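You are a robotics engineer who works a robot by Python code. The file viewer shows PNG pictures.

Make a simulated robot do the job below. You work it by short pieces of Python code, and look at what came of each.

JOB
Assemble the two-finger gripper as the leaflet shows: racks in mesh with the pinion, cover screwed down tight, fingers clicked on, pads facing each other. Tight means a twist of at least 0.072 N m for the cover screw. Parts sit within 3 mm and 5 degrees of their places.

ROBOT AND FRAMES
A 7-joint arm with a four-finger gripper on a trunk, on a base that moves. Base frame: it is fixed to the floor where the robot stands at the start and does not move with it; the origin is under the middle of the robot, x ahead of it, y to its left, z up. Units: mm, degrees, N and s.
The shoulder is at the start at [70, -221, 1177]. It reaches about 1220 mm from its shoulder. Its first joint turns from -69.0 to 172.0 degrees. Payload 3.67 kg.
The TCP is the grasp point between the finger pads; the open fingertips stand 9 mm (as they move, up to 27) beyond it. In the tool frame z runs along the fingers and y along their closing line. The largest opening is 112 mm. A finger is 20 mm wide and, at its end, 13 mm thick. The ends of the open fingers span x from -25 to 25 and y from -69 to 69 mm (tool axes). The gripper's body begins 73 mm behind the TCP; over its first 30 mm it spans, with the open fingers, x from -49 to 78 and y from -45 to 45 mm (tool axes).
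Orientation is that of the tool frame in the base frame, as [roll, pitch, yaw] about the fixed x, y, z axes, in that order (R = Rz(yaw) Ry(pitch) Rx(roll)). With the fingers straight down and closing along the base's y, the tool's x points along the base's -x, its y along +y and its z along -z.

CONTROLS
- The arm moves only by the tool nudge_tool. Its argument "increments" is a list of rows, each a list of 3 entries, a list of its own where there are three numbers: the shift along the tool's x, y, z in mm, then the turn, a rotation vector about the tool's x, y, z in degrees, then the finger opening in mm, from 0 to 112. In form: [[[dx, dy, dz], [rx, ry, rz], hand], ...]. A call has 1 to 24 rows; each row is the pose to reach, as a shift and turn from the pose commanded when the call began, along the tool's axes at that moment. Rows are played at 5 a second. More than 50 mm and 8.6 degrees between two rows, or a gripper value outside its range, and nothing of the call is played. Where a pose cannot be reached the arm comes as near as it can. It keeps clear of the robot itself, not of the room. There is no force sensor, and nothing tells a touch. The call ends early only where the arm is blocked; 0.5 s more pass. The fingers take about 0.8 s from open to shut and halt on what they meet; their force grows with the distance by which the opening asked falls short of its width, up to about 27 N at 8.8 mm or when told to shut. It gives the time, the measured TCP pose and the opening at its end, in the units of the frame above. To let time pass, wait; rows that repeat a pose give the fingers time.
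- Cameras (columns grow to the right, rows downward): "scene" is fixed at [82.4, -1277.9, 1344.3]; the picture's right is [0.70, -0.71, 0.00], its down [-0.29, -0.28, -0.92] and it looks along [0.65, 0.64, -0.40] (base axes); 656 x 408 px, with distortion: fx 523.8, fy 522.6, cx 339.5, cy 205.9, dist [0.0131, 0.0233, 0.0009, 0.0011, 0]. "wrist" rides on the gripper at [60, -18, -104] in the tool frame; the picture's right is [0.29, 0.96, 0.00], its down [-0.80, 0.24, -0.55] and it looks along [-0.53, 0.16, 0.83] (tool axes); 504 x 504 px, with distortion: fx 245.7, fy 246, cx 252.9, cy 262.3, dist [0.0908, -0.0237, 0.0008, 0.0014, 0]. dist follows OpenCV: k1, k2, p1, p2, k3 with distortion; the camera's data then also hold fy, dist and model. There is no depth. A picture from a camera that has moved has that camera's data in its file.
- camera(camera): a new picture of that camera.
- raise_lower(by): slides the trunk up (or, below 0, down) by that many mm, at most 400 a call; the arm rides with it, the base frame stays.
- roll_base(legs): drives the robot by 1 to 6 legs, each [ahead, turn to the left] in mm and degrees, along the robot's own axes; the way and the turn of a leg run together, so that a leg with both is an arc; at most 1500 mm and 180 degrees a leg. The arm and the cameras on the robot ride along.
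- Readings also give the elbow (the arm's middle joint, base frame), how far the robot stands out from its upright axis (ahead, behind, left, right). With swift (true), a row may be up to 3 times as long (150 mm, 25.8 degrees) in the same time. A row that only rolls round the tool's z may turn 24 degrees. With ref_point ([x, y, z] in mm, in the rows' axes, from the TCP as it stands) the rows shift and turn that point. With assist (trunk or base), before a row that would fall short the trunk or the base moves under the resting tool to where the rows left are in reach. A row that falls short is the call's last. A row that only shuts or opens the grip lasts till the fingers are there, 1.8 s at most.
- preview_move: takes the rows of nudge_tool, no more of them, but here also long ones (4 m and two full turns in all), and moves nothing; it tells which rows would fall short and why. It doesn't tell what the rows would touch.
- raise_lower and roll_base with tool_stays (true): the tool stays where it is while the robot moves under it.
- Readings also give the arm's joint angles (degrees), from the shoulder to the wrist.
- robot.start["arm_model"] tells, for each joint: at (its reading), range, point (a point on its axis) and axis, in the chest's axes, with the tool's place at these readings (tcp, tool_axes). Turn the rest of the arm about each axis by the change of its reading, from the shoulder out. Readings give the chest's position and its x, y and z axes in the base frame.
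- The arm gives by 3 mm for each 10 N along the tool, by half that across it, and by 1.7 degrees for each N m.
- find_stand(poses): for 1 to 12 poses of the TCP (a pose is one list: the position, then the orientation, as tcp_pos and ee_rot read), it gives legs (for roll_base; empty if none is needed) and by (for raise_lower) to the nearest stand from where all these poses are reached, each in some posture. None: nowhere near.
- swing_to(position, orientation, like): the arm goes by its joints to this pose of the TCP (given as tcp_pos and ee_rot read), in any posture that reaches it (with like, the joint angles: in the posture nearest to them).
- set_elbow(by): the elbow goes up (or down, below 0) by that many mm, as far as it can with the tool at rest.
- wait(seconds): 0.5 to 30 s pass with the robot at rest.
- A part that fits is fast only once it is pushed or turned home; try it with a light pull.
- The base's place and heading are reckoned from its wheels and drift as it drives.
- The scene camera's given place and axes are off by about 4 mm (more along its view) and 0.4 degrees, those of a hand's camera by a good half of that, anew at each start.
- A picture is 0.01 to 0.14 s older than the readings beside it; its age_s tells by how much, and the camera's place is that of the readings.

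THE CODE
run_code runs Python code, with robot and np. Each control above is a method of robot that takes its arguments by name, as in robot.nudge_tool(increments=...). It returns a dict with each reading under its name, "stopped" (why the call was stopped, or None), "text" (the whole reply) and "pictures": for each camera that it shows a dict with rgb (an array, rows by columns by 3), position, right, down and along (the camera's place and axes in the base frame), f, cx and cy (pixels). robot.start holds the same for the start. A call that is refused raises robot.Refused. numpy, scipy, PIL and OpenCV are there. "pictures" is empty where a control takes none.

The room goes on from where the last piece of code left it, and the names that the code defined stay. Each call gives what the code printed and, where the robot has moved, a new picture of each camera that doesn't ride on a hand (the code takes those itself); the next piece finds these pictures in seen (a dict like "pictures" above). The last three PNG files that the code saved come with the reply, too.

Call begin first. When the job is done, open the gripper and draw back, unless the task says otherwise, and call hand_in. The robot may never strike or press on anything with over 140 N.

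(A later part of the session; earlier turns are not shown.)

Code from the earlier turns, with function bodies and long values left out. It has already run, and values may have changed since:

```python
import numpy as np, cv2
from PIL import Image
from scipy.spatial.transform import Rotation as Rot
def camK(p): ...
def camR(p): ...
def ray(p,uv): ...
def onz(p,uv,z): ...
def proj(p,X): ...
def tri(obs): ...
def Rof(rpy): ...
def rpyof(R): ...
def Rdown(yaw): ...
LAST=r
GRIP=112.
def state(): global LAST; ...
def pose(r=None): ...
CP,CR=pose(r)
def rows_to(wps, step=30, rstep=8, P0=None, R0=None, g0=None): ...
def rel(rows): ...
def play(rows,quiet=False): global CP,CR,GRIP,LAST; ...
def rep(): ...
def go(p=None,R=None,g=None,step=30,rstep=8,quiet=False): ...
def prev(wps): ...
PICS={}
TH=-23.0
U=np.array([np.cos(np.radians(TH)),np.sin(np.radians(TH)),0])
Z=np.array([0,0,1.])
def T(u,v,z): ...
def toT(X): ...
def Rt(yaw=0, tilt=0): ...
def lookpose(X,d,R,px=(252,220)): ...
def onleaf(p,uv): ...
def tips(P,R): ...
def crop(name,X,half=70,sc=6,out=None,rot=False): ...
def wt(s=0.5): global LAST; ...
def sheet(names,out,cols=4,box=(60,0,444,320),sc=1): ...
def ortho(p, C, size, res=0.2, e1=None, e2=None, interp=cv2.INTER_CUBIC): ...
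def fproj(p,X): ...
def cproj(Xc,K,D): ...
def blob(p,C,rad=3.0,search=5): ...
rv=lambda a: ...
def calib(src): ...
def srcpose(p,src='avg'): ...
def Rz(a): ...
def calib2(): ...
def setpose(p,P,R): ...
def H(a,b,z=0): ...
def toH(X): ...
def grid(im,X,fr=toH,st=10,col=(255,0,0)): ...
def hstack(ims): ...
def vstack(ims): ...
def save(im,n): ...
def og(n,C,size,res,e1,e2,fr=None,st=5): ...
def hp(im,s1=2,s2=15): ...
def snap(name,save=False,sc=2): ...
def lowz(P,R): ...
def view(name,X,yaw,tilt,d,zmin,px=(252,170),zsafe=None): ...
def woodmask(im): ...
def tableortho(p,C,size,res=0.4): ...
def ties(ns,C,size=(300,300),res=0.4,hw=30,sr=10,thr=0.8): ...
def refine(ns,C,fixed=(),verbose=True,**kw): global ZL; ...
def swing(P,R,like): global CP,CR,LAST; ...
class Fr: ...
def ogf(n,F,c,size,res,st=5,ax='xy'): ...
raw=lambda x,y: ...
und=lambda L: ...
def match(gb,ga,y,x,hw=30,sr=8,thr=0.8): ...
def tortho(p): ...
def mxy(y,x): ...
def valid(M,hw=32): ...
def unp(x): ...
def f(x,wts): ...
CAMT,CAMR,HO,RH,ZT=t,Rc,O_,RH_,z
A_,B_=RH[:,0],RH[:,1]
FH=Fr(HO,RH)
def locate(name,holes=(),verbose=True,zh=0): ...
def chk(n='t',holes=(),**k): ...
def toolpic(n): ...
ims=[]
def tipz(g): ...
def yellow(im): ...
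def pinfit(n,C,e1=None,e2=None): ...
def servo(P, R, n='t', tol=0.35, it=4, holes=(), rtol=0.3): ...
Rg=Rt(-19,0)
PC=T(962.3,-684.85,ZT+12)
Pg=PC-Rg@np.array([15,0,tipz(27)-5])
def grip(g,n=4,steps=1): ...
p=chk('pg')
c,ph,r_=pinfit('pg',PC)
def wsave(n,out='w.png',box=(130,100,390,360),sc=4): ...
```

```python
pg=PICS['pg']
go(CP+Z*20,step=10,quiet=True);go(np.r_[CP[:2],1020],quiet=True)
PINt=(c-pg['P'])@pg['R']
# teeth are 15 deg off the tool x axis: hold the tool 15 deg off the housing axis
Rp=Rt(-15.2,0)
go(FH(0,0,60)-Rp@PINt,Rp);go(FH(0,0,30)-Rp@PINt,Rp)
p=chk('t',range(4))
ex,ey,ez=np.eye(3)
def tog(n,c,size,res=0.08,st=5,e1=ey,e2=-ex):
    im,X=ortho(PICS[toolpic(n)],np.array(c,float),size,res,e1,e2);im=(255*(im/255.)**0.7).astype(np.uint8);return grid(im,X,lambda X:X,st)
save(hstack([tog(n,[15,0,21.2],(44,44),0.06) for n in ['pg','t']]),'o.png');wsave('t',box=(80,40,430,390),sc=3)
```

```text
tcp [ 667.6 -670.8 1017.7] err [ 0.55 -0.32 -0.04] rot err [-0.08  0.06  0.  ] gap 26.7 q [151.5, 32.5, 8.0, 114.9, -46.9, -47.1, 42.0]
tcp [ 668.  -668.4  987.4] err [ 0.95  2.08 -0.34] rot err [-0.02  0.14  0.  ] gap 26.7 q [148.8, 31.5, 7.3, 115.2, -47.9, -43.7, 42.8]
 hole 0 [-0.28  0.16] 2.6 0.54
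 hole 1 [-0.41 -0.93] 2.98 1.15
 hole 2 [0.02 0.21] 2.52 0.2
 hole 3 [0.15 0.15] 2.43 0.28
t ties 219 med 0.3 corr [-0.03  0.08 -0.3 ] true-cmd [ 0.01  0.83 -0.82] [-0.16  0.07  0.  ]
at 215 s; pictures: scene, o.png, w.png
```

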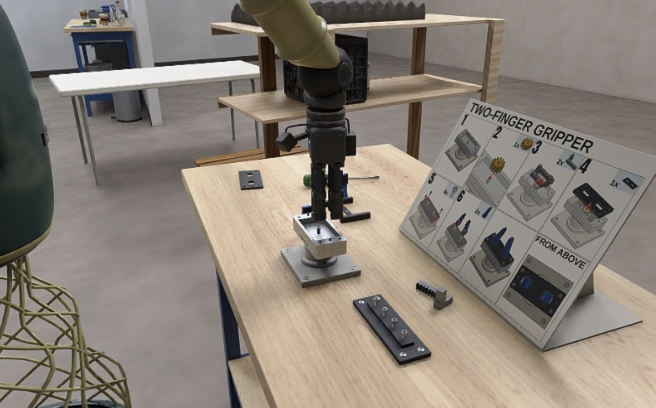

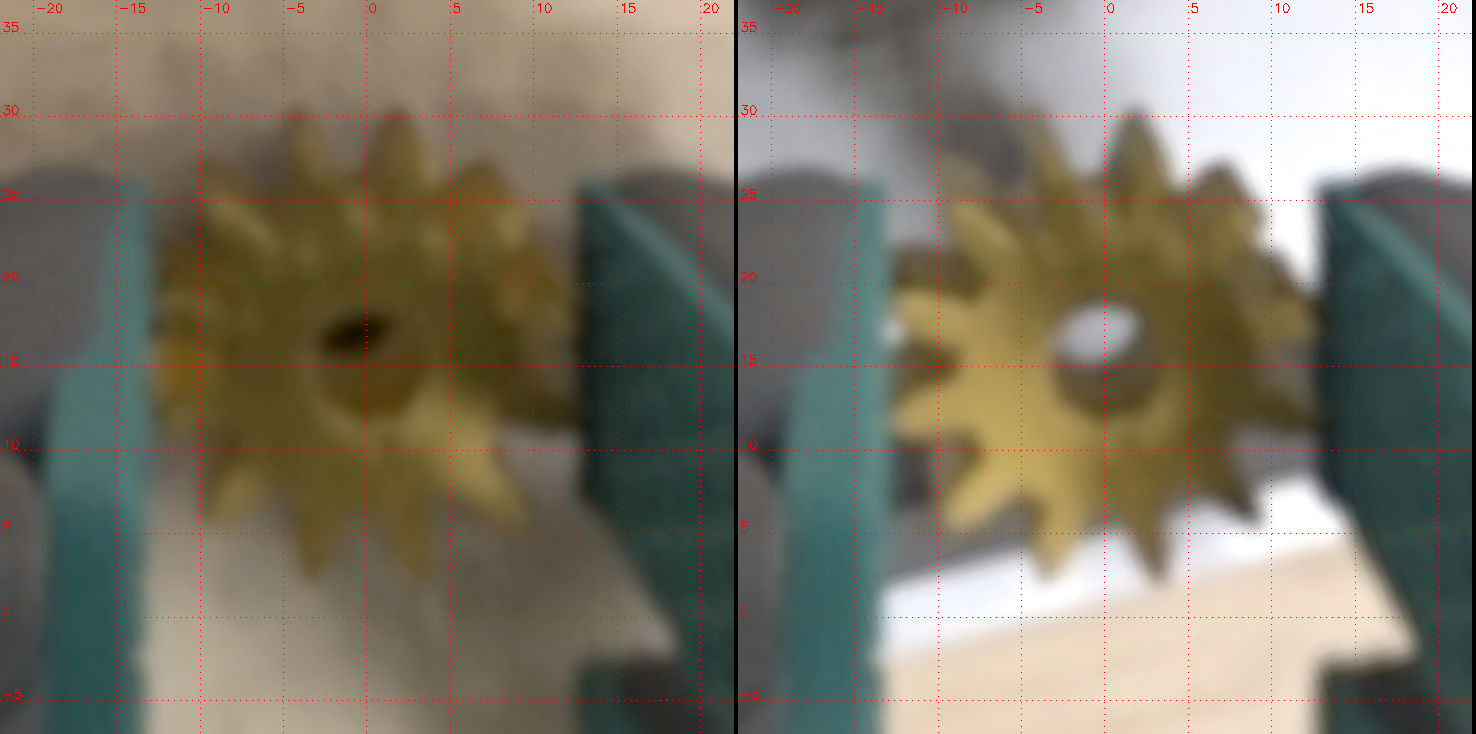

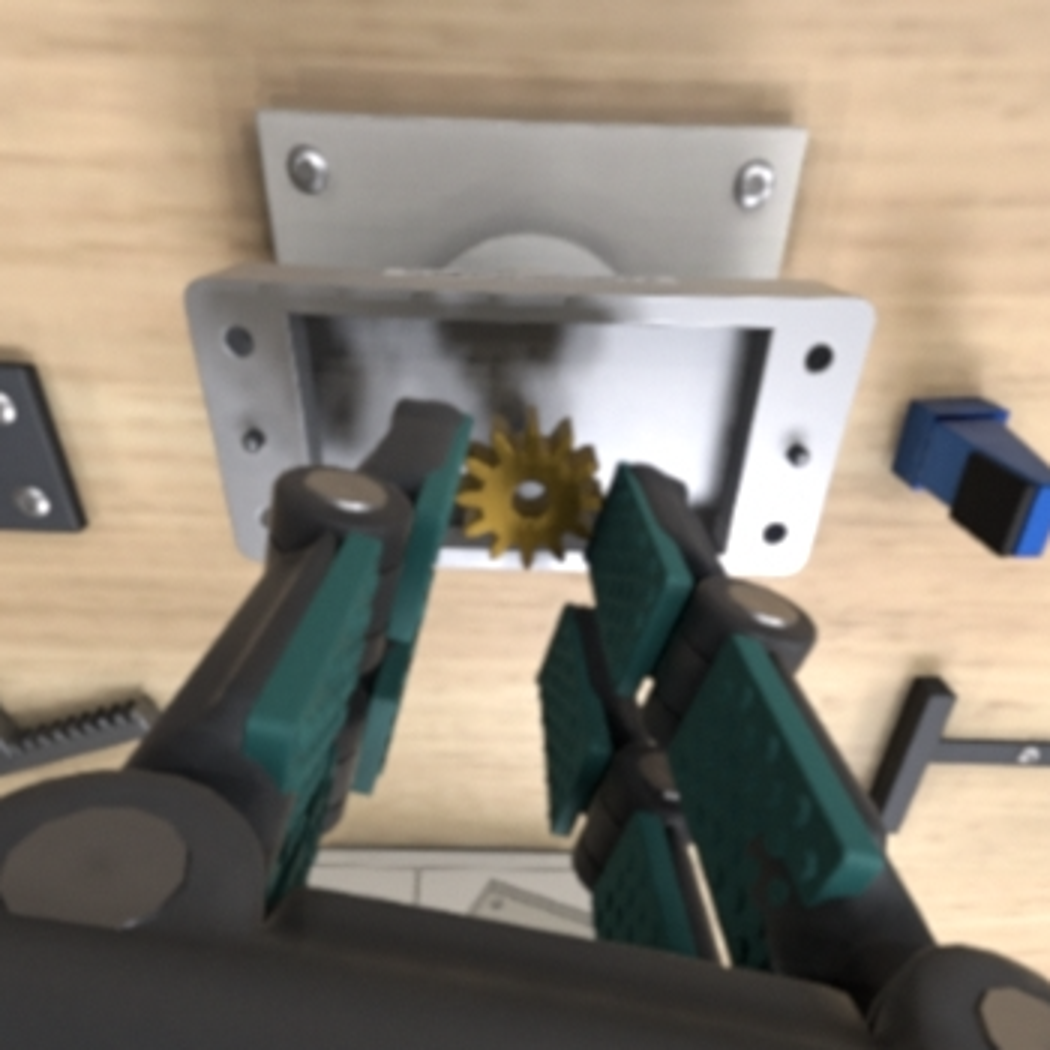

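```python
def servo2(ref,X,R,n='t',tol=0.25,ztol=0.8,it=5,holes=(),rtol=0.45,zh=0):
    # bring the tool point ref to world X; the turn is corrected only when it is clearly off
    ref=np.array(ref,float)
    for i in range(it+1):
        p=chk(n,holes,verbose=False,zh=zh);e=X-(p['P']+p['R']@ref);er=Rot.from_matrix(R@p['R'].T).as_rotvec();big=np.degrees(np.linalg.norm(er))>rtol and i<2
        if (np.linalg.norm(e[:2])<tol and abs(e[2])<ztol and not big) or i==it:break
        Rn=Rot.from_rotvec(0.8*er).as_matrix()@CR if big else CR
        k=1 if i==0 else 0.8
        if abs(e[2])<ztol*.6:e[2]=0
        go(CP+CR@ref+k*e-Rn@ref,Rn,quiet=True)
    print('servo',i,'left',toT(e),np.degrees(toT(er)));return p
PINt=np.array([15.2,0,21.2])
servo2(PINt,FH(0,0,24),Rp,tol=0.6,holes=(2,3))
go(CP-Z*10.5,step=5,quiet=True)
p=servo2(PINt,FH(0,0,13.5),Rp,tol=0.2,holes=(2,3));wsave('t')
```

```text
servo 1 left [-0.01  0.5  -0.67] [ 0.16  0.08 -0.  ]
servo 3 left [ 0.2   0.03 -0.23] [ 0.15  0.09 -0.  ]
at 218 s; pictures: scene, w.png
```

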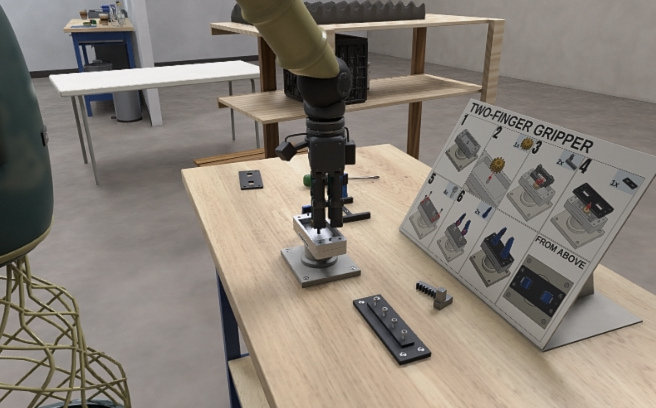

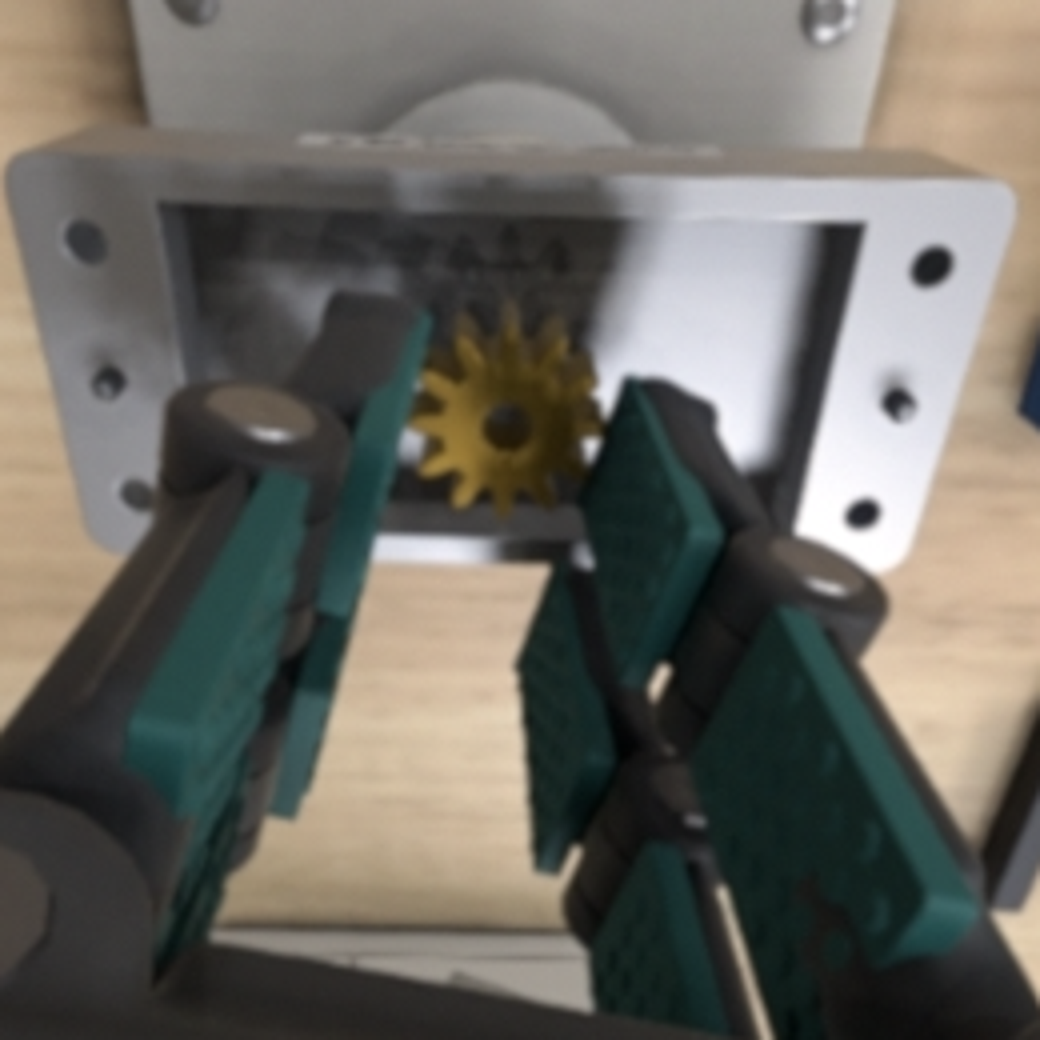

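```python
def where(ref,n='t',holes=(),zh=0):
    p=chk(n,holes,verbose=False,zh=zh);a=FH.inv(p['P']+p['R']@ref);b=FH.inv(CP+CR@ref)
    print('true',a,'cmd',b,'true-cmd',a-b,'gap',p['gap']);return a
where(PINt,holes=(2,3));ims=[]
for i in range(3):
    go(CP-Z*2.2,step=1.1,quiet=True);where(PINt,holes=(2,3));ims.append(tog('t',[15,0,21.2],(40,40),0.08))
save(hstack(ims),'o.png')
```

```text
true [-0.2  -0.02 13.74] cmd [ 0.16  0.3  14.04] true-cmd [-0.36 -0.32 -0.3 ] gap 26.7
true [-0.83 -0.5  11.76] cmd [ 0.16  0.3  11.84] true-cmd [-1.   -0.8  -0.08] gap 26.7
true [-0.28 -0.07  9.43] cmd [0.16 0.3  9.64] true-cmd [-0.44 -0.37 -0.21] gap 26.7
true [-0.79 -0.41  7.59] cmd [0.16 0.3  7.44] true-cmd [-0.95 -0.71  0.16] gap 26.7
at 220 s; pictures: scene, o.png
```

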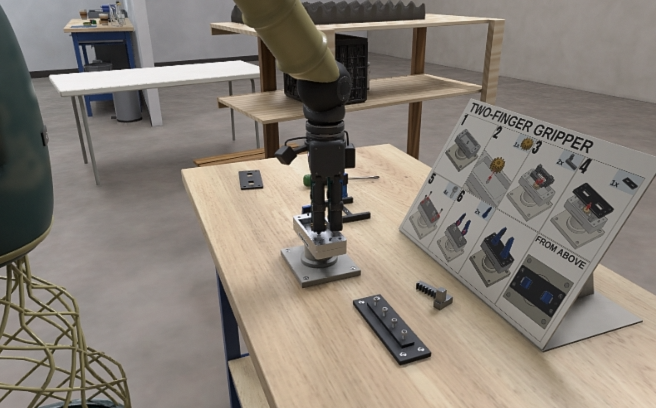

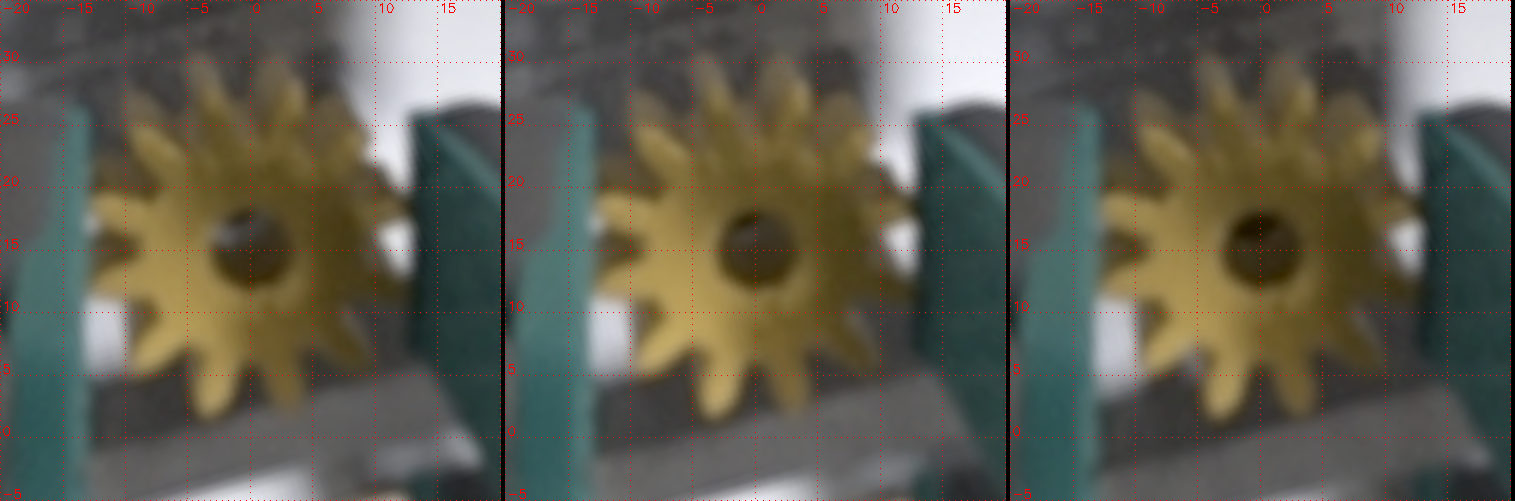

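```python
go(CP+FH.R@np.array([0.4,0.3,-0.7]),quiet=True)
grip(33,3,4);wt();go(CP+Z*30,step=10,quiet=True);go(g=70,quiet=True)
go(lookpose(FH(0,0,0),150,Rt(0,0),(252,130)),Rt(0,0));wt();p=chk('h1',range(4))
c,ph,r_=pinfit('h1',FH(0,0,-1));print(FH.inv(c),ph,r_)
save(og('h1',FH(0,0,-1),(130,60),0.1,-B_,-A_,FH.inv),'o.png')
```

```text
gap 33.3
tcp [ 703.4 -668.   980.2] err [ 0.37  0.03 -0.36] rot err [0.02 0.32 0.1 ] gap 70.3 q [144.1, 32.9, 13.1, 110.9, -50.2, -47.3, 30.1]
 hole 0 [-0.12  0.05] 2.65 0.38
 hole 1 [-0.04  0.03] 2.59 0.44
 hole 2 [-0.09  0.16] 2.55 0.17
 hole 3 [0.04 0.05] 2.55 0.21
h1 ties 214 med 0.29 corr [0.16 0.16 0.16] true-cmd [-0.04  0.16 -0.02] [-0.08  0.18 -0.04]
[-0.69 -0.43 -1.  ] -0.13892752555877957 2.9377233611692404
at 226 s; pictures: scene, o.png
```

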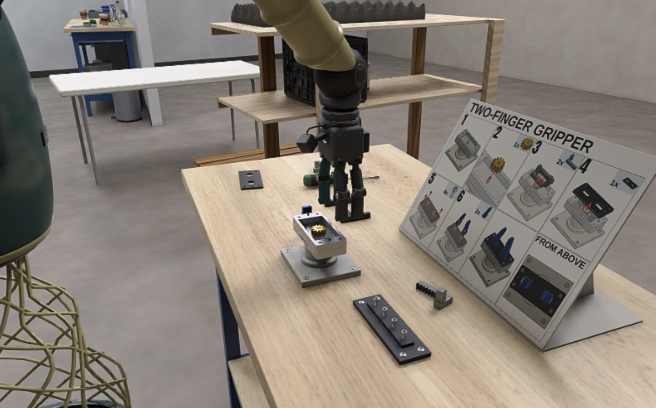

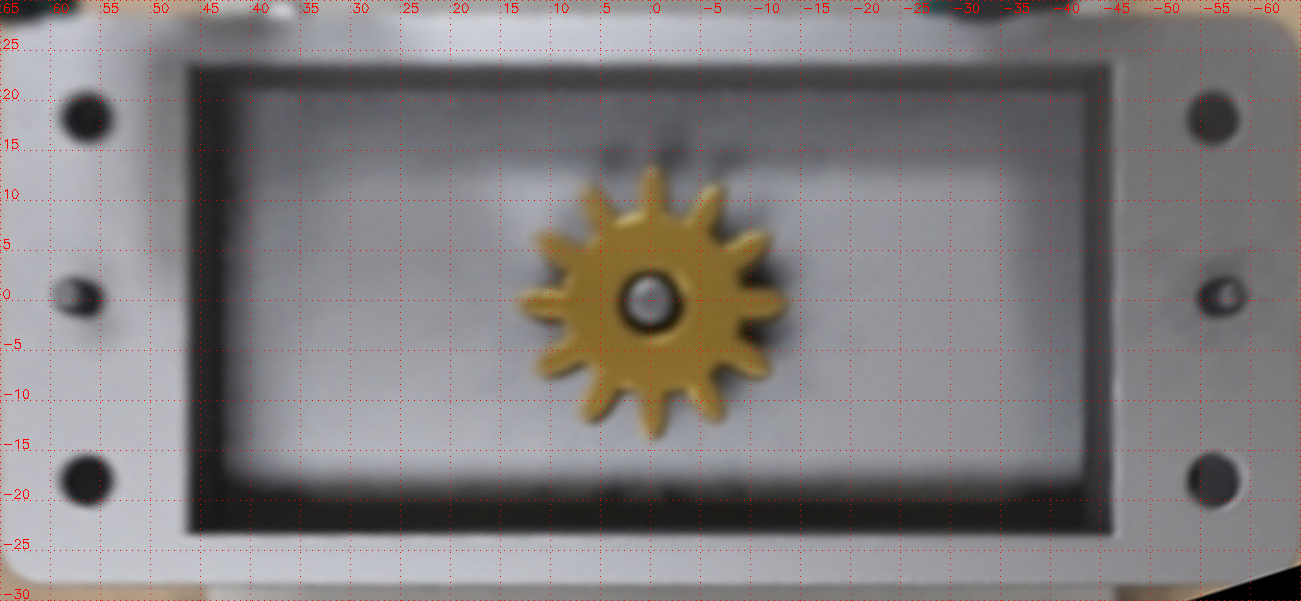

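```python
def rackpoly():
    pts=[(-7,9.2),(-7,-22.6),(60.6,-22.6),(60.6,-14.7)]
    for k in range(8,-1,-1):
        x=9.1+6.283*k;pts+=[(x+2.1,-14.7),(x+0.5,-10.2),(x-0.5,-10.2),(x-2.1,-14.7)]
    return np.array(pts+[(7,-14.7),(7,9.2)])
RP=rackpoly();SQ=np.array([(-1,-1),(1,-1),(1,1),(-1,1.)])
def z3(P,z): return np.c_[P,np.full(len(P),z)]
RACK=[z3(RP,12),z3(SQ*5.8,32)]
def ov(n,F,polys,c,size,res,col=(0,255,255),gam=0.7,ax='xy',st=None):
    # rectified view on the plane through F(c), with the model's lines drawn as the camera sees them
    p=PICS[n];e1,e2={'xy':(F.x,-F.y),'xz':(F.x,-F.z),'yz':(F.y,-F.z)}[ax];C=F(c);im,X=ortho(p,C,size,res,e1,e2);im=(255*(im/255.)**gam).astype(np.uint8)
    if st: im=grid(im,X,F.inv,st)
    nrm=np.cross(e1,e2);o=p['position']
    for P in polys:
        W=F(P);W=o+(W-o)*(((C-o)@nrm)/((W-o)@nrm))[:,None]
        q=np.c_[(W-C)@e1/res+(im.shape[1]-1)/2,(W-C)@e2/res+(im.shape[0]-1)/2]
        cv2.polylines(im,[np.round(q*16).astype(np.int32)],True,col,1,cv2.LINE_AA,4)
    return im
FB=Fr(T(992.2,-551.8,ZT),Rz(TH+90+18.8));FB=Fr(FB(-0.6,0.4,0),FB.R)
for n in ['ra0','ra1']: print(toT(onz(PICS[n],{'ra0':(100+196/1.8,50+(1066-864)/1.8),'ra1':(100+(733-540)/1.8,50+(1086-864)/1.8)}[n],ZT+32)))
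FA=Fr(T(1032.5,128,ZT),Rz(TH+90-13))
save(vstack([hstack([ov(a,FB,RACK,(25,-8,12),(84,46),0.1),ov(b,FA,RACK,(25,-8,12),(84,46),0.1,st=10)]) for a,b in [('rb0','ra0'),('rb1','ra1'),('rb2','ra2')]]),'o.png')
```

```text
[1032.21  127.71  892.33]
[1031.83  128.72  892.33]
at 226 s; pictures: o.png
```

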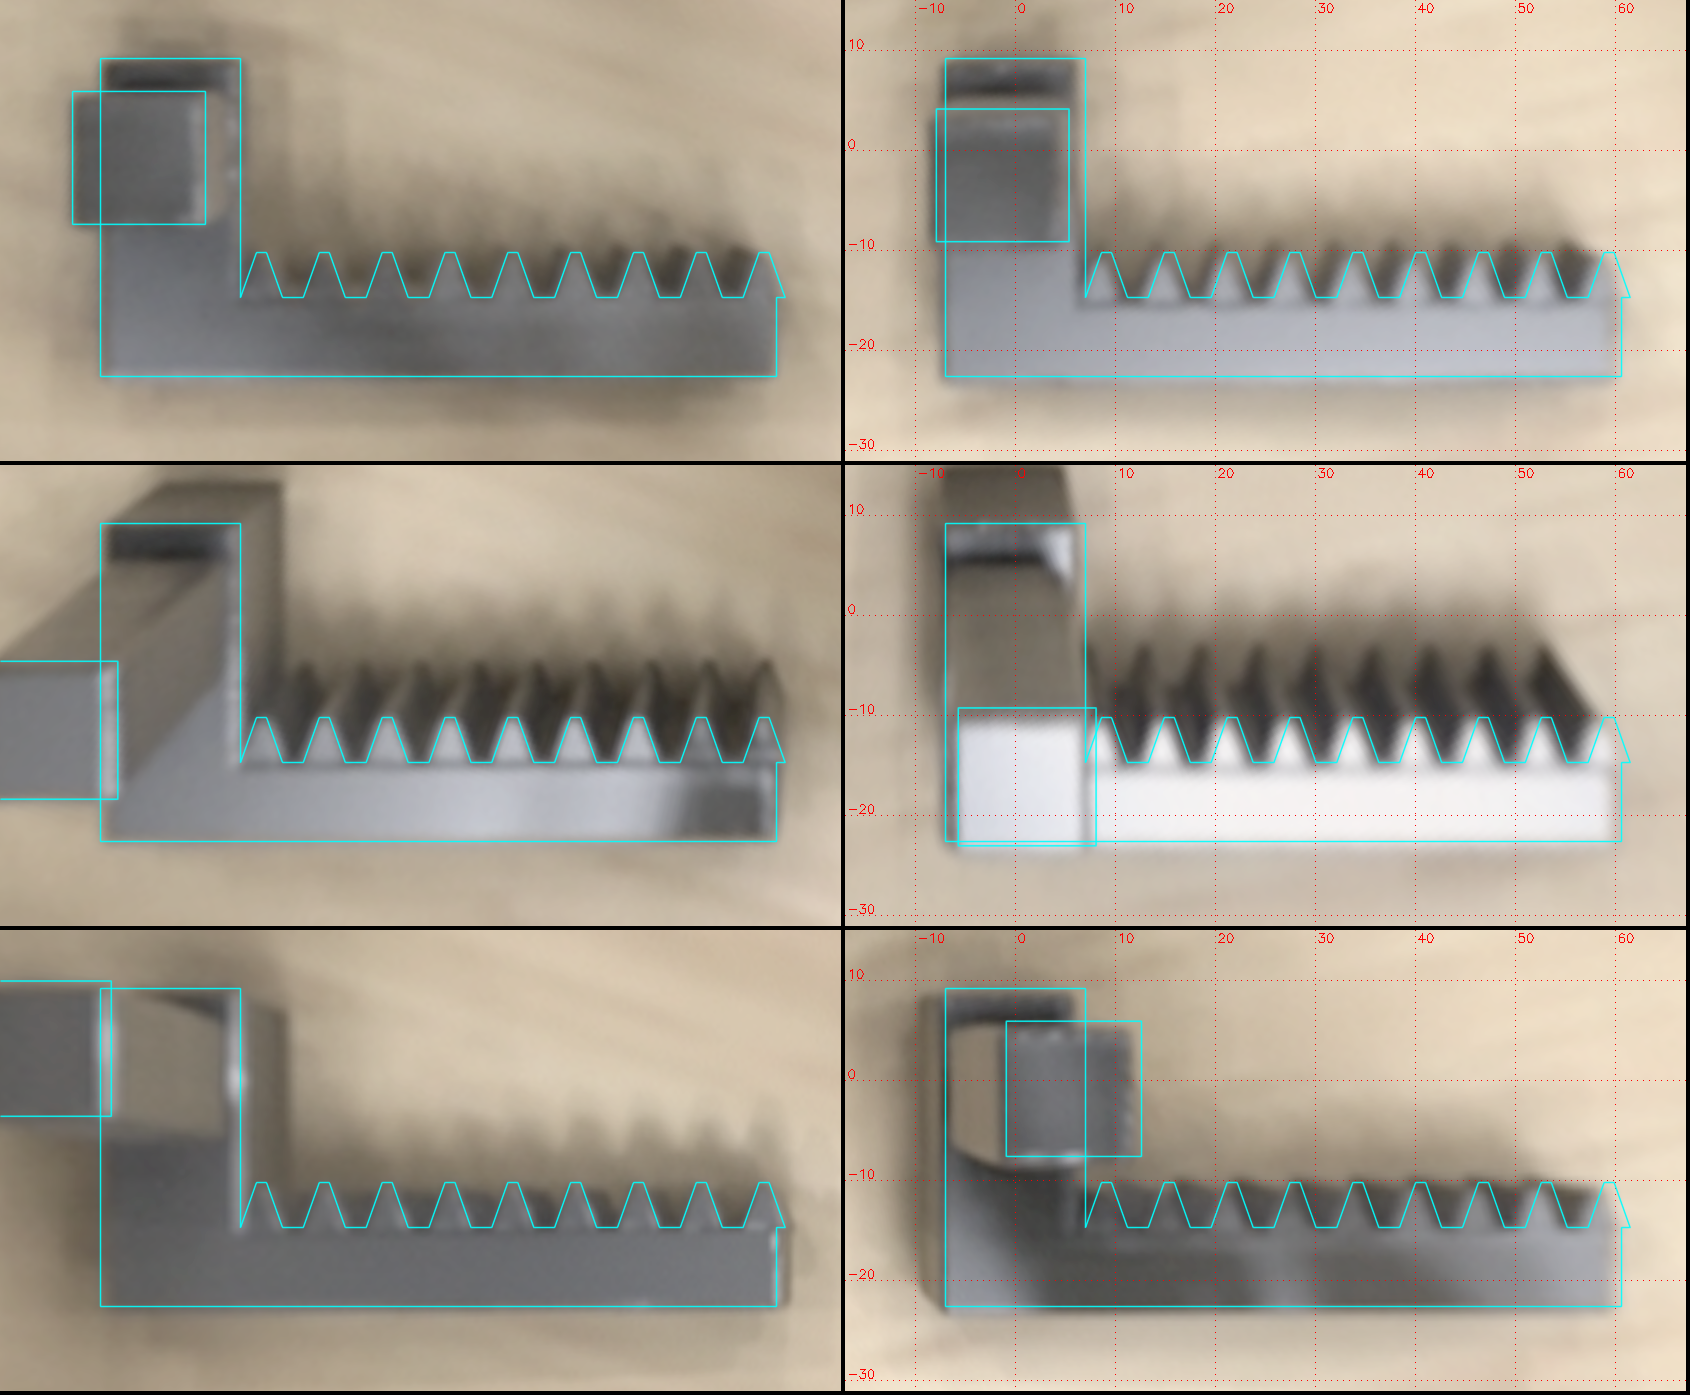

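```python
FA=Fr(FA(-0.45,-0.55,0),FA.R)
FLIP=np.diag([1.,-1,-1])
Rg=FB.R@FLIP;ref=np.array([15,0,26.1+19.])
Pg=FB.O-Rg@ref
go(np.r_[CP[:2],1010],g=28,quiet=True);go(np.r_[Pg[:2],1010]-U*20,Rg);go(Pg+Z*25)
servo2(ref,FB(0,0,25),Rg,tol=0.6)
go(CP-Z*25,step=8,quiet=True);p=servo2(ref,FB.O,Rg,tol=0.35,it=3)
save(ov('t',FB,RACK,(25,-8,12),(84,46),0.08),'o.png')
```

```text
tcp [ 679.4 -905.  1010.2] err [ 1.63 -1.67  0.2 ] rot err [ 0.01  0.1  -0.2 ] gap 27.7 q [142.9, 33.9, -3.0, 88.2, -31.3, -52.8, 66.9]
tcp [ 696.5 -911.2  928.4] err [ 0.32 -0.05 -2.03] rot err [ 0.2  -0.01 -0.1 ] gap 27.7 q [134.2, 34.5, -0.4, 85.3, -31.6, -48.0, 66.8]
servo 1 left [0.05 0.54 0.39] [-0.2  -0.01 -0.05]
servo 2 left [ 0.14 -0.29 -0.34] [-0.2  -0.06 -0.05]
at 233 s; pictures: scene, o.png
```

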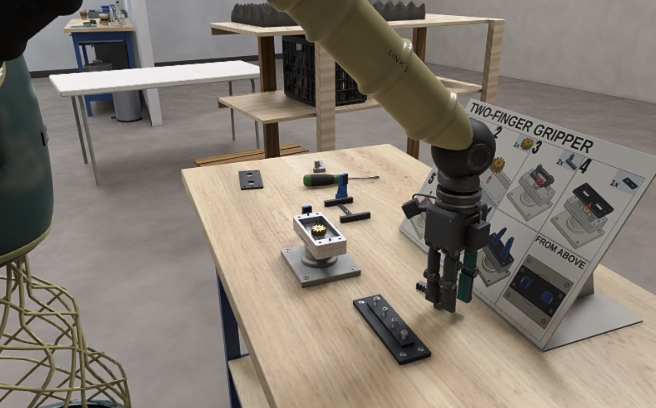

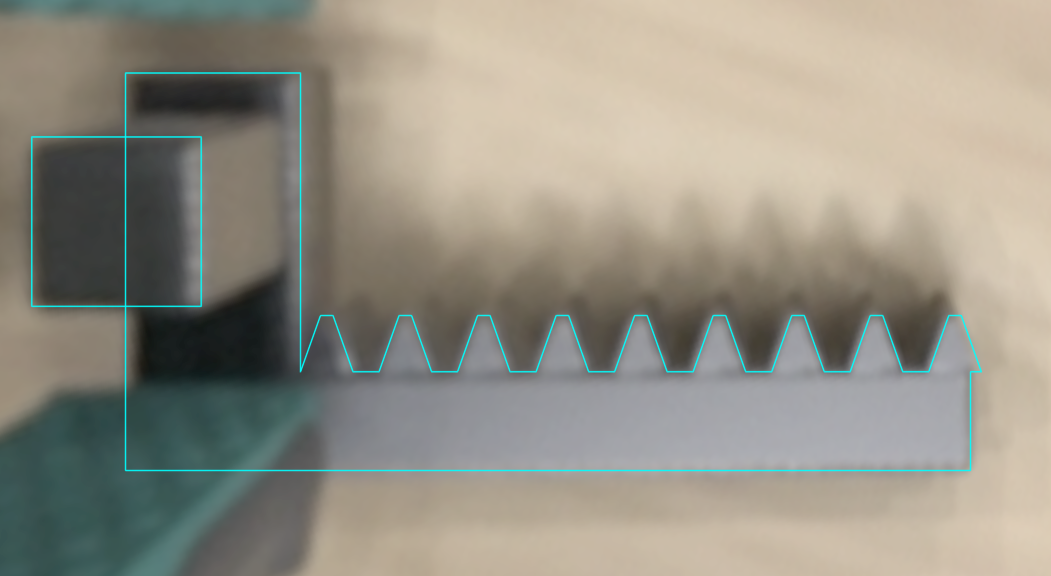

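```python
grip(15,2,2);grip(2,4,4)
p=chk('rg')
def inhand(F,p): return Fr((F.O-p['P'])@p['R'],p['R'].T@F.R)
def held(Ft,p): return Fr(p['P']+p['R']@Ft.O,p['R']@Ft.R)
RT=inhand(FB,p);print(RT.O,RT.R.round(4))
go(CP+Z*15,step=5,quiet=True);p=chk('t')
save(vstack([ov(n,held(RT,PICS[n]),RACK,(25,-8,12),(84,46),0.08) for n in('rg','t')]),'o.png')
```

```text
gap 14.7
gap 12.2
rg ties 76 med 0.36 corr [0.18 0.47 0.56] true-cmd [-0.55 -0.46 -0.4 ] [0.32 0.09 0.03]
[14.56 -0.08 45.38] [[ 1.    0.    0.01]
 [ 0.   -1.    0.  ]
 [ 0.01 -0.   -1.  ]]
t ties 85 med 0.42 corr [-0.47  0.1   0.43] true-cmd [-0.69  0.18 -0.34] [0.33 0.14 0.04]
at 238 s; pictures: scene, o.png
```

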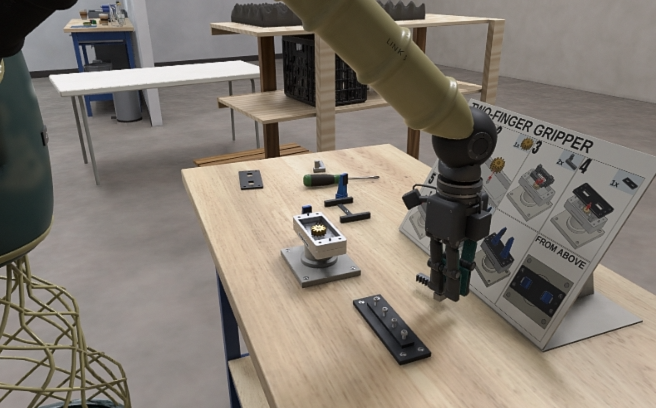

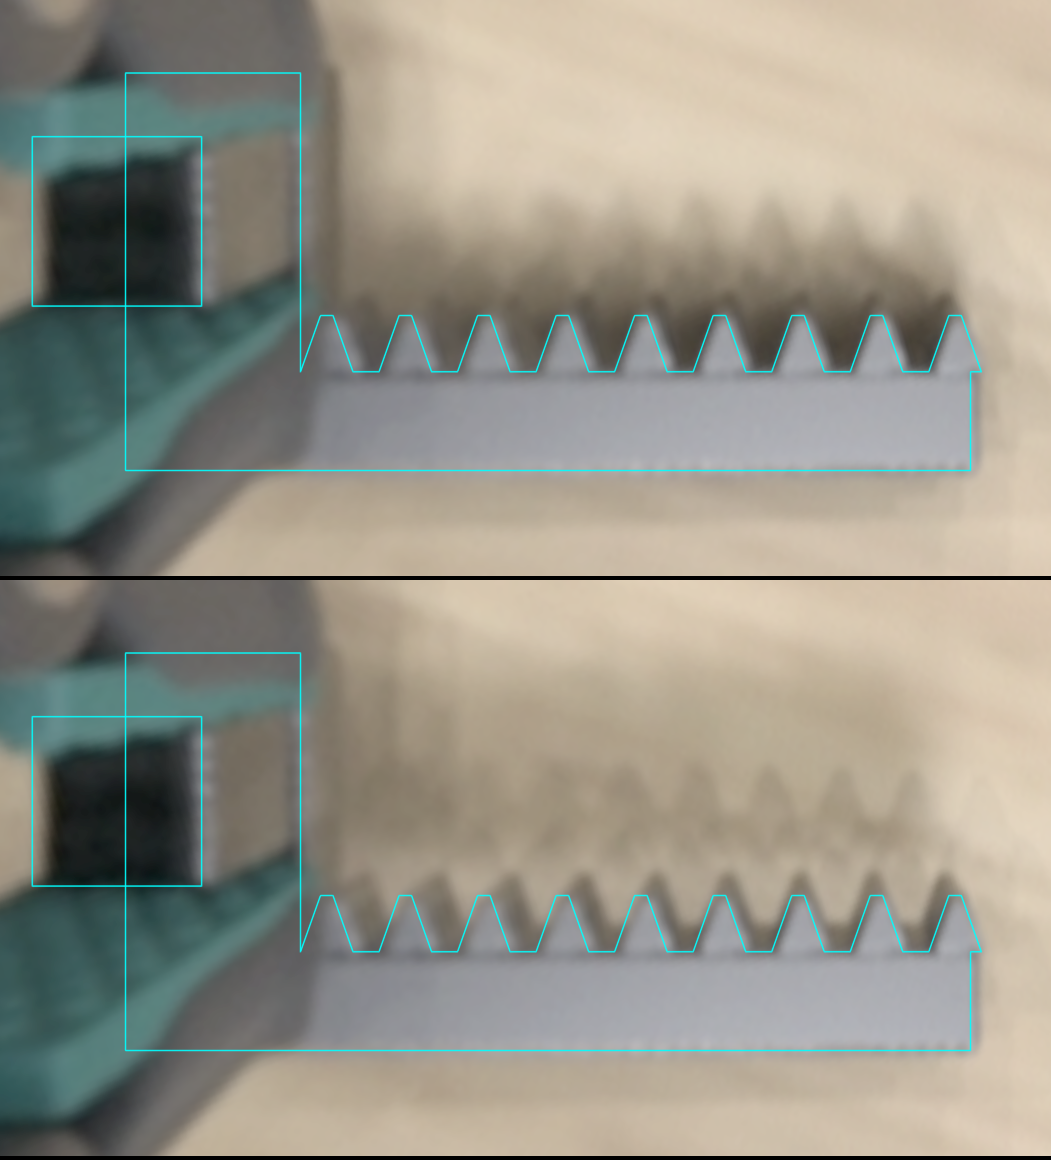

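```python
RT=Fr(RT(0.4,-0.05,0),RT.R)
def target(Fw,Ft): # tool pose that puts the held frame Ft at the world frame Fw
    R=Fw.R@Ft.R.T;return Fw.O-R@Ft.O,R
def up(F,dz): return Fr(F.O+Z*dz,F.R)
GB=Fr(FH(0,-31.1,-13),RH@Rz(90))
P,R=target(up(GB,45),RT)
go(np.r_[CP[:2],1020]-U*10,quiet=True);go(np.r_[P[:2],1020],R);go(P)
ref=RT(31,-15,0)
servo2(ref,up(GB,24)(31,-15,0),R,tol=0.6,holes=(2,3),rtol=0.3)
go(CP-Z*9,step=4,quiet=True)
p=servo2(ref,up(GB,15)(31,-15,0),R,tol=0.25,holes=(2,3),rtol=0.3)
HOU=[z3(SQ*[23.3,46],0)]
def showrack(n):
    p=PICS[n];F=held(RT,p);print('rack in goal frame',GB.inv(F.O),GB.inv(F(60,-22.6,0)),np.degrees(Rot.from_matrix(GB.R.T@F.R).as_rotvec()))
    return ov(n,F,RACK[:1]+[F.inv(FH(HOU[0]))],(30,-3,12),(100,60),0.08)
save(showrack('t'),'o.png')
```

```text
tcp [ 636.3 -702.5 1019.5] err [-0.36  0.63 -0.5 ] rot err [0.14 0.18 0.06] gap 12.2 q [154.1, 20.5, -6.6, 115.2, -24.5, -38.4, 94.2]
tcp [ 637.4 -703.6 1011.7] err [ 0.74 -0.47 -2.12] rot err [0.2  0.04 0.16] gap 12.2 q [153.4, 20.4, -6.7, 115.3, -24.5, -37.6, 94.1]
Traceback (most recent call last):
  File "code32", line 6, in servo2
    p=chk(n,holes,verbose=False,zh=zh);e=X-(p['P']+p['R']@ref);er=Rot.from_matrix(R@p['R'].T).as_rotvec();big=np.degrees(np.linalg.norm(er))>rtol and i<2
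  File "code27", line 7, in chk
    snap(n);return locate(n,holes,**k)
                   ~~~~~~^^^^^^^^^^^^^
  File "code26", line 33, in locate
    X=FH(HL[j]+[0,0,zh]);uv,c,r_,ct=blob(p,X,search=1.5)
                                    ~~~~^^^^^^^^^^^^^^^^
  File "code13", line 28, in blob
    bg=np.median(g[(d>rad+1.2)&(d<rad+2.2)]);fg=np.percentile(g[d<rad*.7],60)
                                                ~~~~~~~~~~~~~^^^^^^^^^^^^^^^^
IndexError: index -1 is out of bounds for axis 0 with size 0
at 243 s; pictures: scene
```

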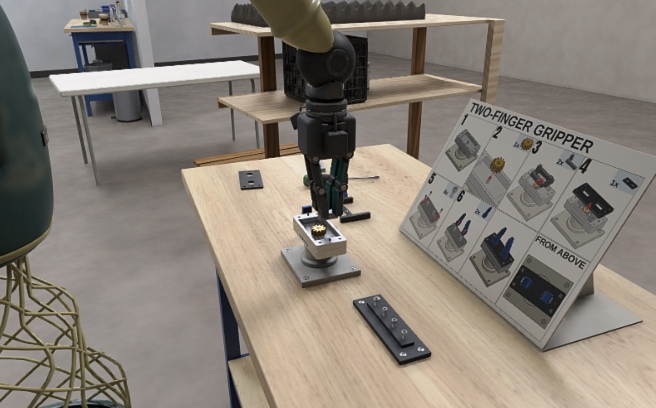

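```python
_blob=blob
def blob(p,C,rad=3.0,search=5):
    try:
        o=_blob(p,C,rad,search)
        if np.isfinite(o[1]).all():return o
    except Exception: pass
    return np.zeros(2),np.array(C)+99,0,1
servo2(ref,up(GB,24)(31,-15,0),R,tol=0.6,holes=(2,3),rtol=0.3)
go(CP-Z*9,step=4,quiet=True)
p=servo2(ref,up(GB,15)(31,-15,0),R,tol=0.25,holes=(2,3),rtol=0.3)
HOU=[z3(SQ*[23.3,46],0)]
def showrack(n):
    p=PICS[n];F=held(RT,p);print('rack in goal frame',GB.inv(F.O),GB.inv(F(60,-22.6,0)),np.degrees(Rot.from_matrix(GB.R.T@F.R).as_rotvec()))
    return ov(n,F,RACK[:1]+[F.inv(FH(HOU[0]))],(30,-3,12),(100,60),0.08)
save(showrack('t'),'o.png');wsave('t',box=(60,0,444,384),sc=2)
```

```text
servo 3 left [ 0.15 -0.21 -0.46] [-0.03 -0.1  -0.05]
servo 0 left [ 0.02  0.19 -0.77] [-0.03 -0.12 -0.06]
rack in goal frame [-0.21 -0.01 15.79] [ 59.82 -22.55  15.77] [ 0.12 -0.03  0.06]
at 246 s; pictures: scene, o.png, w.png
```

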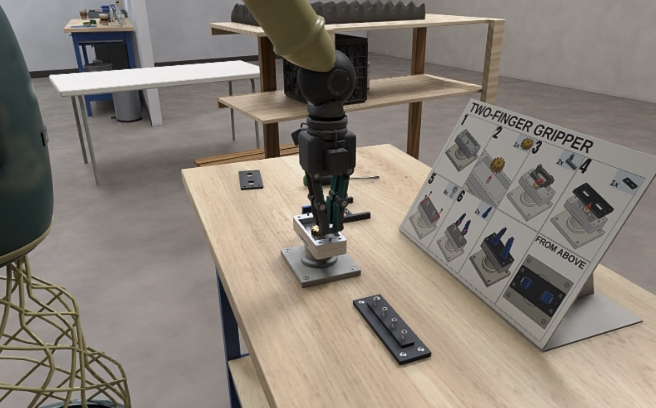

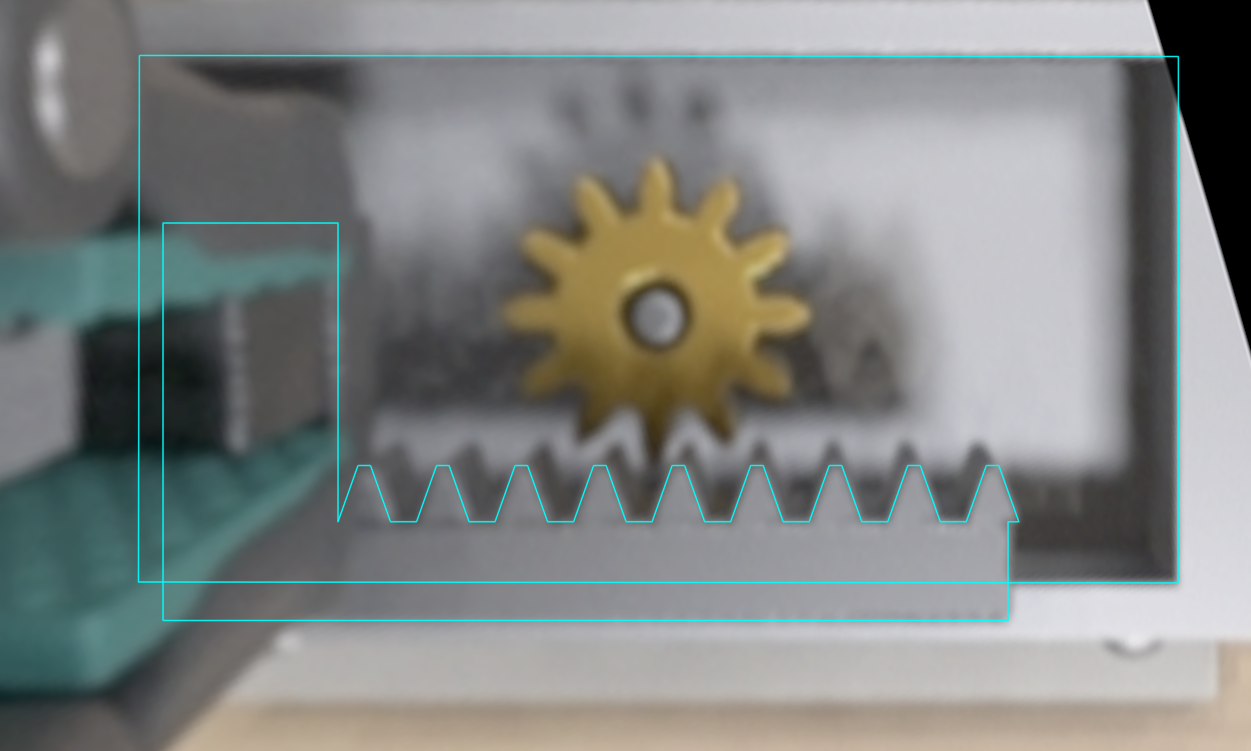

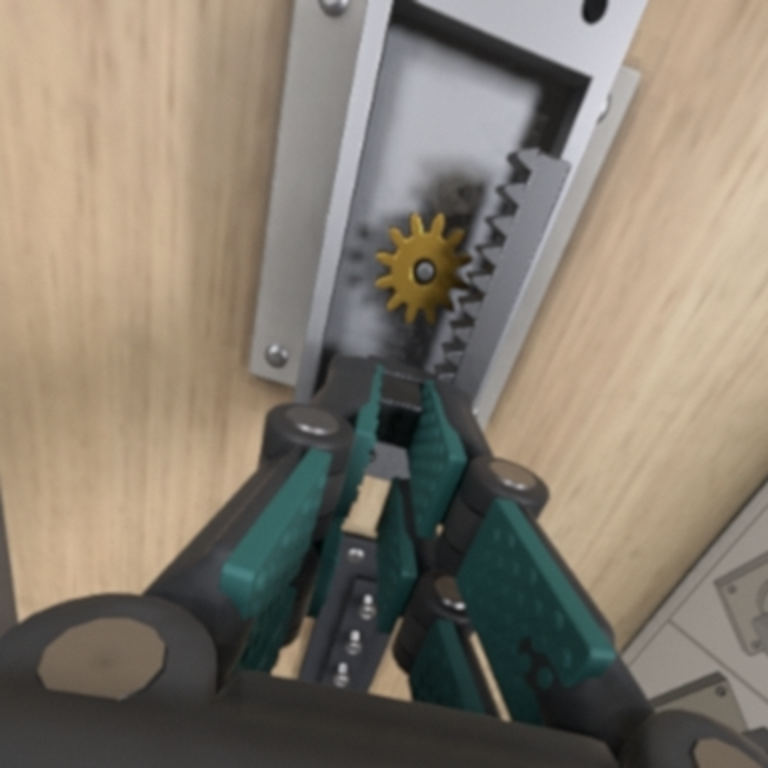

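```python
def step(d,n='t',**k):
    go(CP+np.array(d,float),step=1.2,quiet=True);p=chk(n,verbose=False,**k);F=held(RT,p);Fc=Fr(CP+CR@RT.O,CR@RT.R)
    print('true',GB.inv(F.O),'cmd',GB.inv(Fc.O),'rot',np.degrees(Rot.from_matrix(GB.R.T@F.R).as_rotvec()),p['gap']);return p
step(GB.R@[0.15,0.15,-2]);step(-Z*2);step(-Z*2);a=showrack('t')
save(a,'o.png')
```

```text
true [-0.16  0.01 13.64] cmd [ 0.38 -0.46 14.08] rot [ 0.09 -0.04  0.06] 12.2
true [-0.54 -0.23 11.89] cmd [ 0.38 -0.46 12.08] rot [ 0.17 -0.04  0.07] 12.2
true [-0.19 -0.18 10.21] cmd [ 0.38 -0.46 10.08] rot [ 0.09 -0.03  0.06] 12.2
rack in goal frame [-0.19 -0.18 10.21] [ 59.83 -22.72  10.2 ] [ 0.09 -0.03  0.06]
at 248 s; pictures: scene, o.png
```

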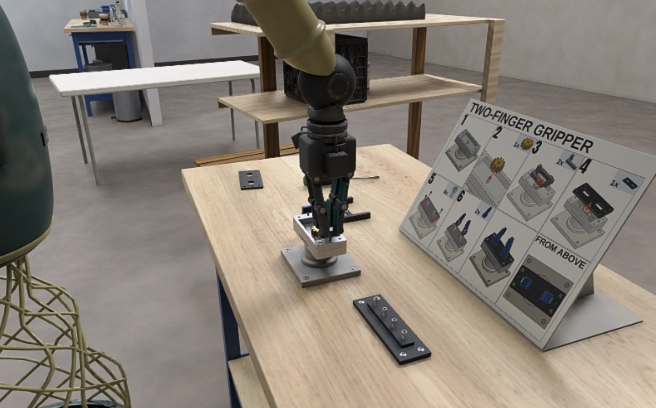

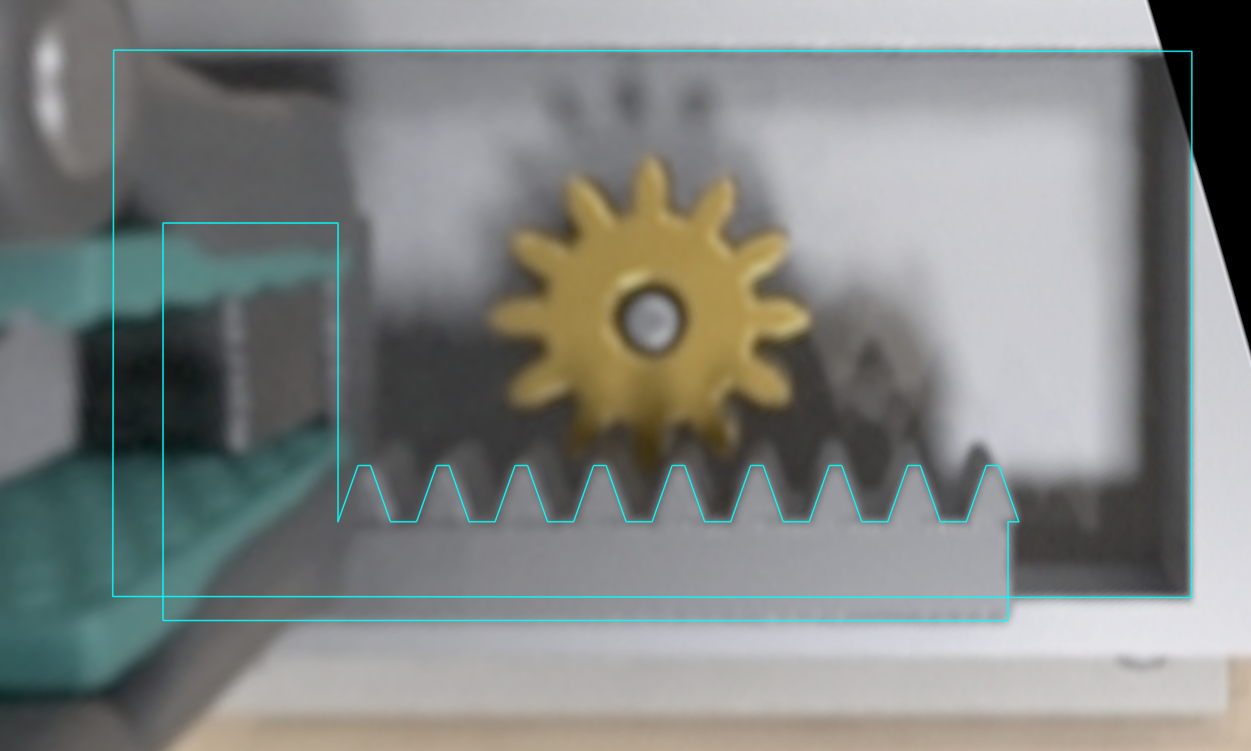

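```python
step(GB.R@[0.3,0.1,-3]);step(-Z*3);step(-Z*2);step(-Z*1.5)
save(showrack('t'),'o.png')
```

```text
true [ 0.23 -0.18  6.82] cmd [ 0.68 -0.36  7.08] rot [ 0.11 -0.03  0.1 ] 12.2
true [0.56 0.6  3.76] cmd [ 0.68 -0.36  4.08] rot [ 0.11 -0.02  0.07] 12.2
true [-0.24  0.27  2.23] cmd [ 0.68 -0.36  2.08] rot [ 0.11 -0.03  0.07] 12.2
true [0.6  0.66 0.76] cmd [ 0.68 -0.36  0.58] rot [ 0.1  -0.05  0.08] 12.2
rack in goal frame [0.6  0.66 0.76] [ 60.63 -21.86   0.77] [ 0.1  -0.05  0.08]
at 251 s; pictures: scene, o.png
```

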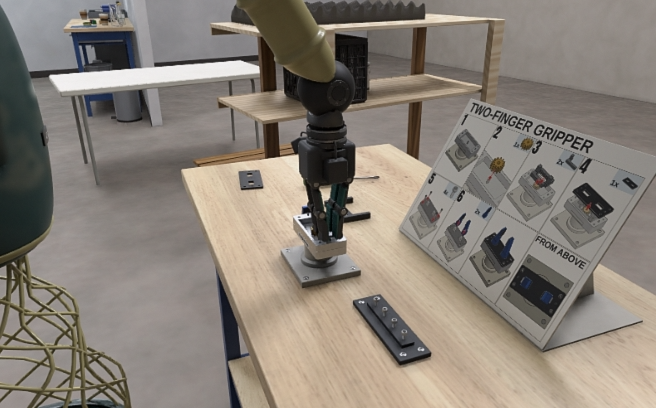

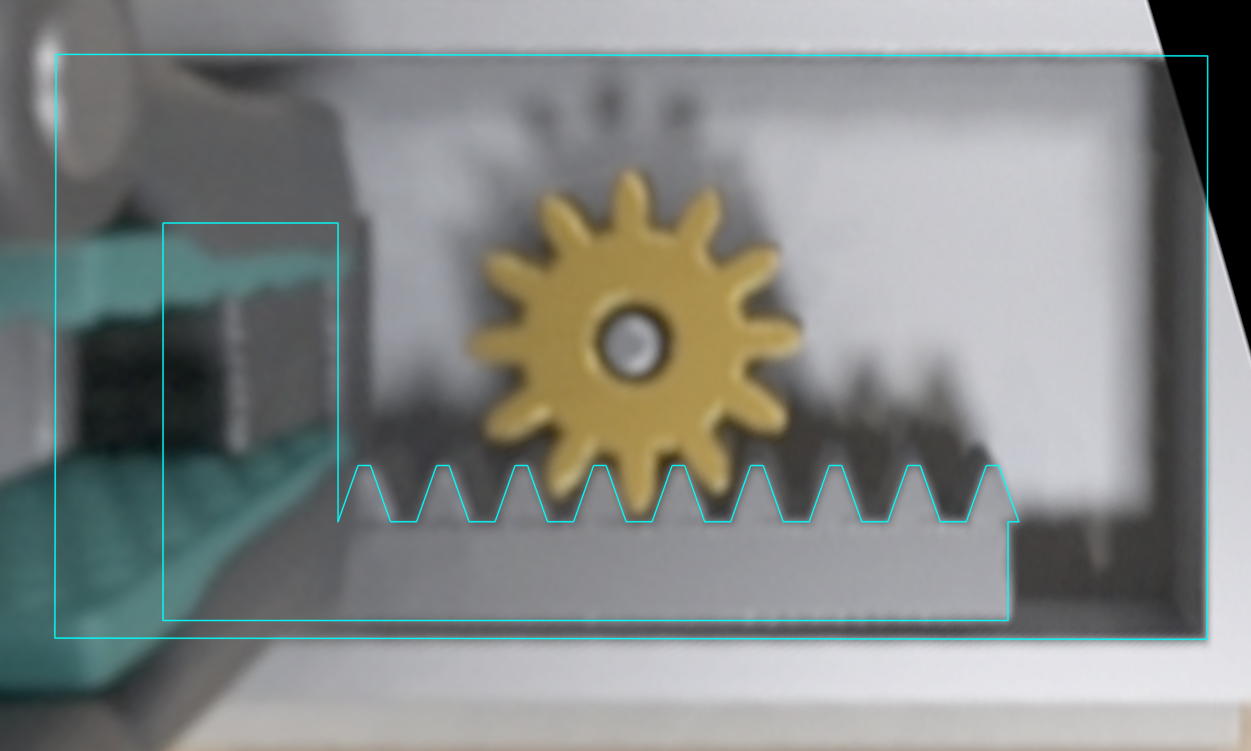

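```python
step(GB.R@[-0.4,-0.5,-0.8])
grip(20,3,4);wt();go(CP+Z*25,step=8,quiet=True);go(g=60,quiet=True)
p=chk('h2',(0,1,2,3))
c,ph,r_=pinfit('h2',FH(0,0,-1));print(FH.inv(c),ph,r_)
save(ov('h2',GB,RACK+[GB.inv(FH(HOU[0]))],(30,-3,12),(100,60),0.08),'o.png')
```

```text
true [0.33 0.58 0.76] cmd [ 0.28 -0.86 -0.22] rot [ 0.07 -0.1   0.08] 12.2
gap 19.9
 hole 0 [-0.06 -0.23] 2.71 0.66
 hole 1 [-0.18  0.  ] 2.51 0.46
 hole 2 [ 52.03 129.98] 0 1
 hole 3 [-0.27  1.24] 3.25 0.18
h2 ties 236 med 0.35 corr [0.32 0.24 0.19] true-cmd [-0.49  0.04  0.33] [-0.14  0.27  0.09]
[-0.58  0.8  -1.  ] 1.2761737094388361 3.154016539788558
at 255 s; pictures: scene, o.png
```

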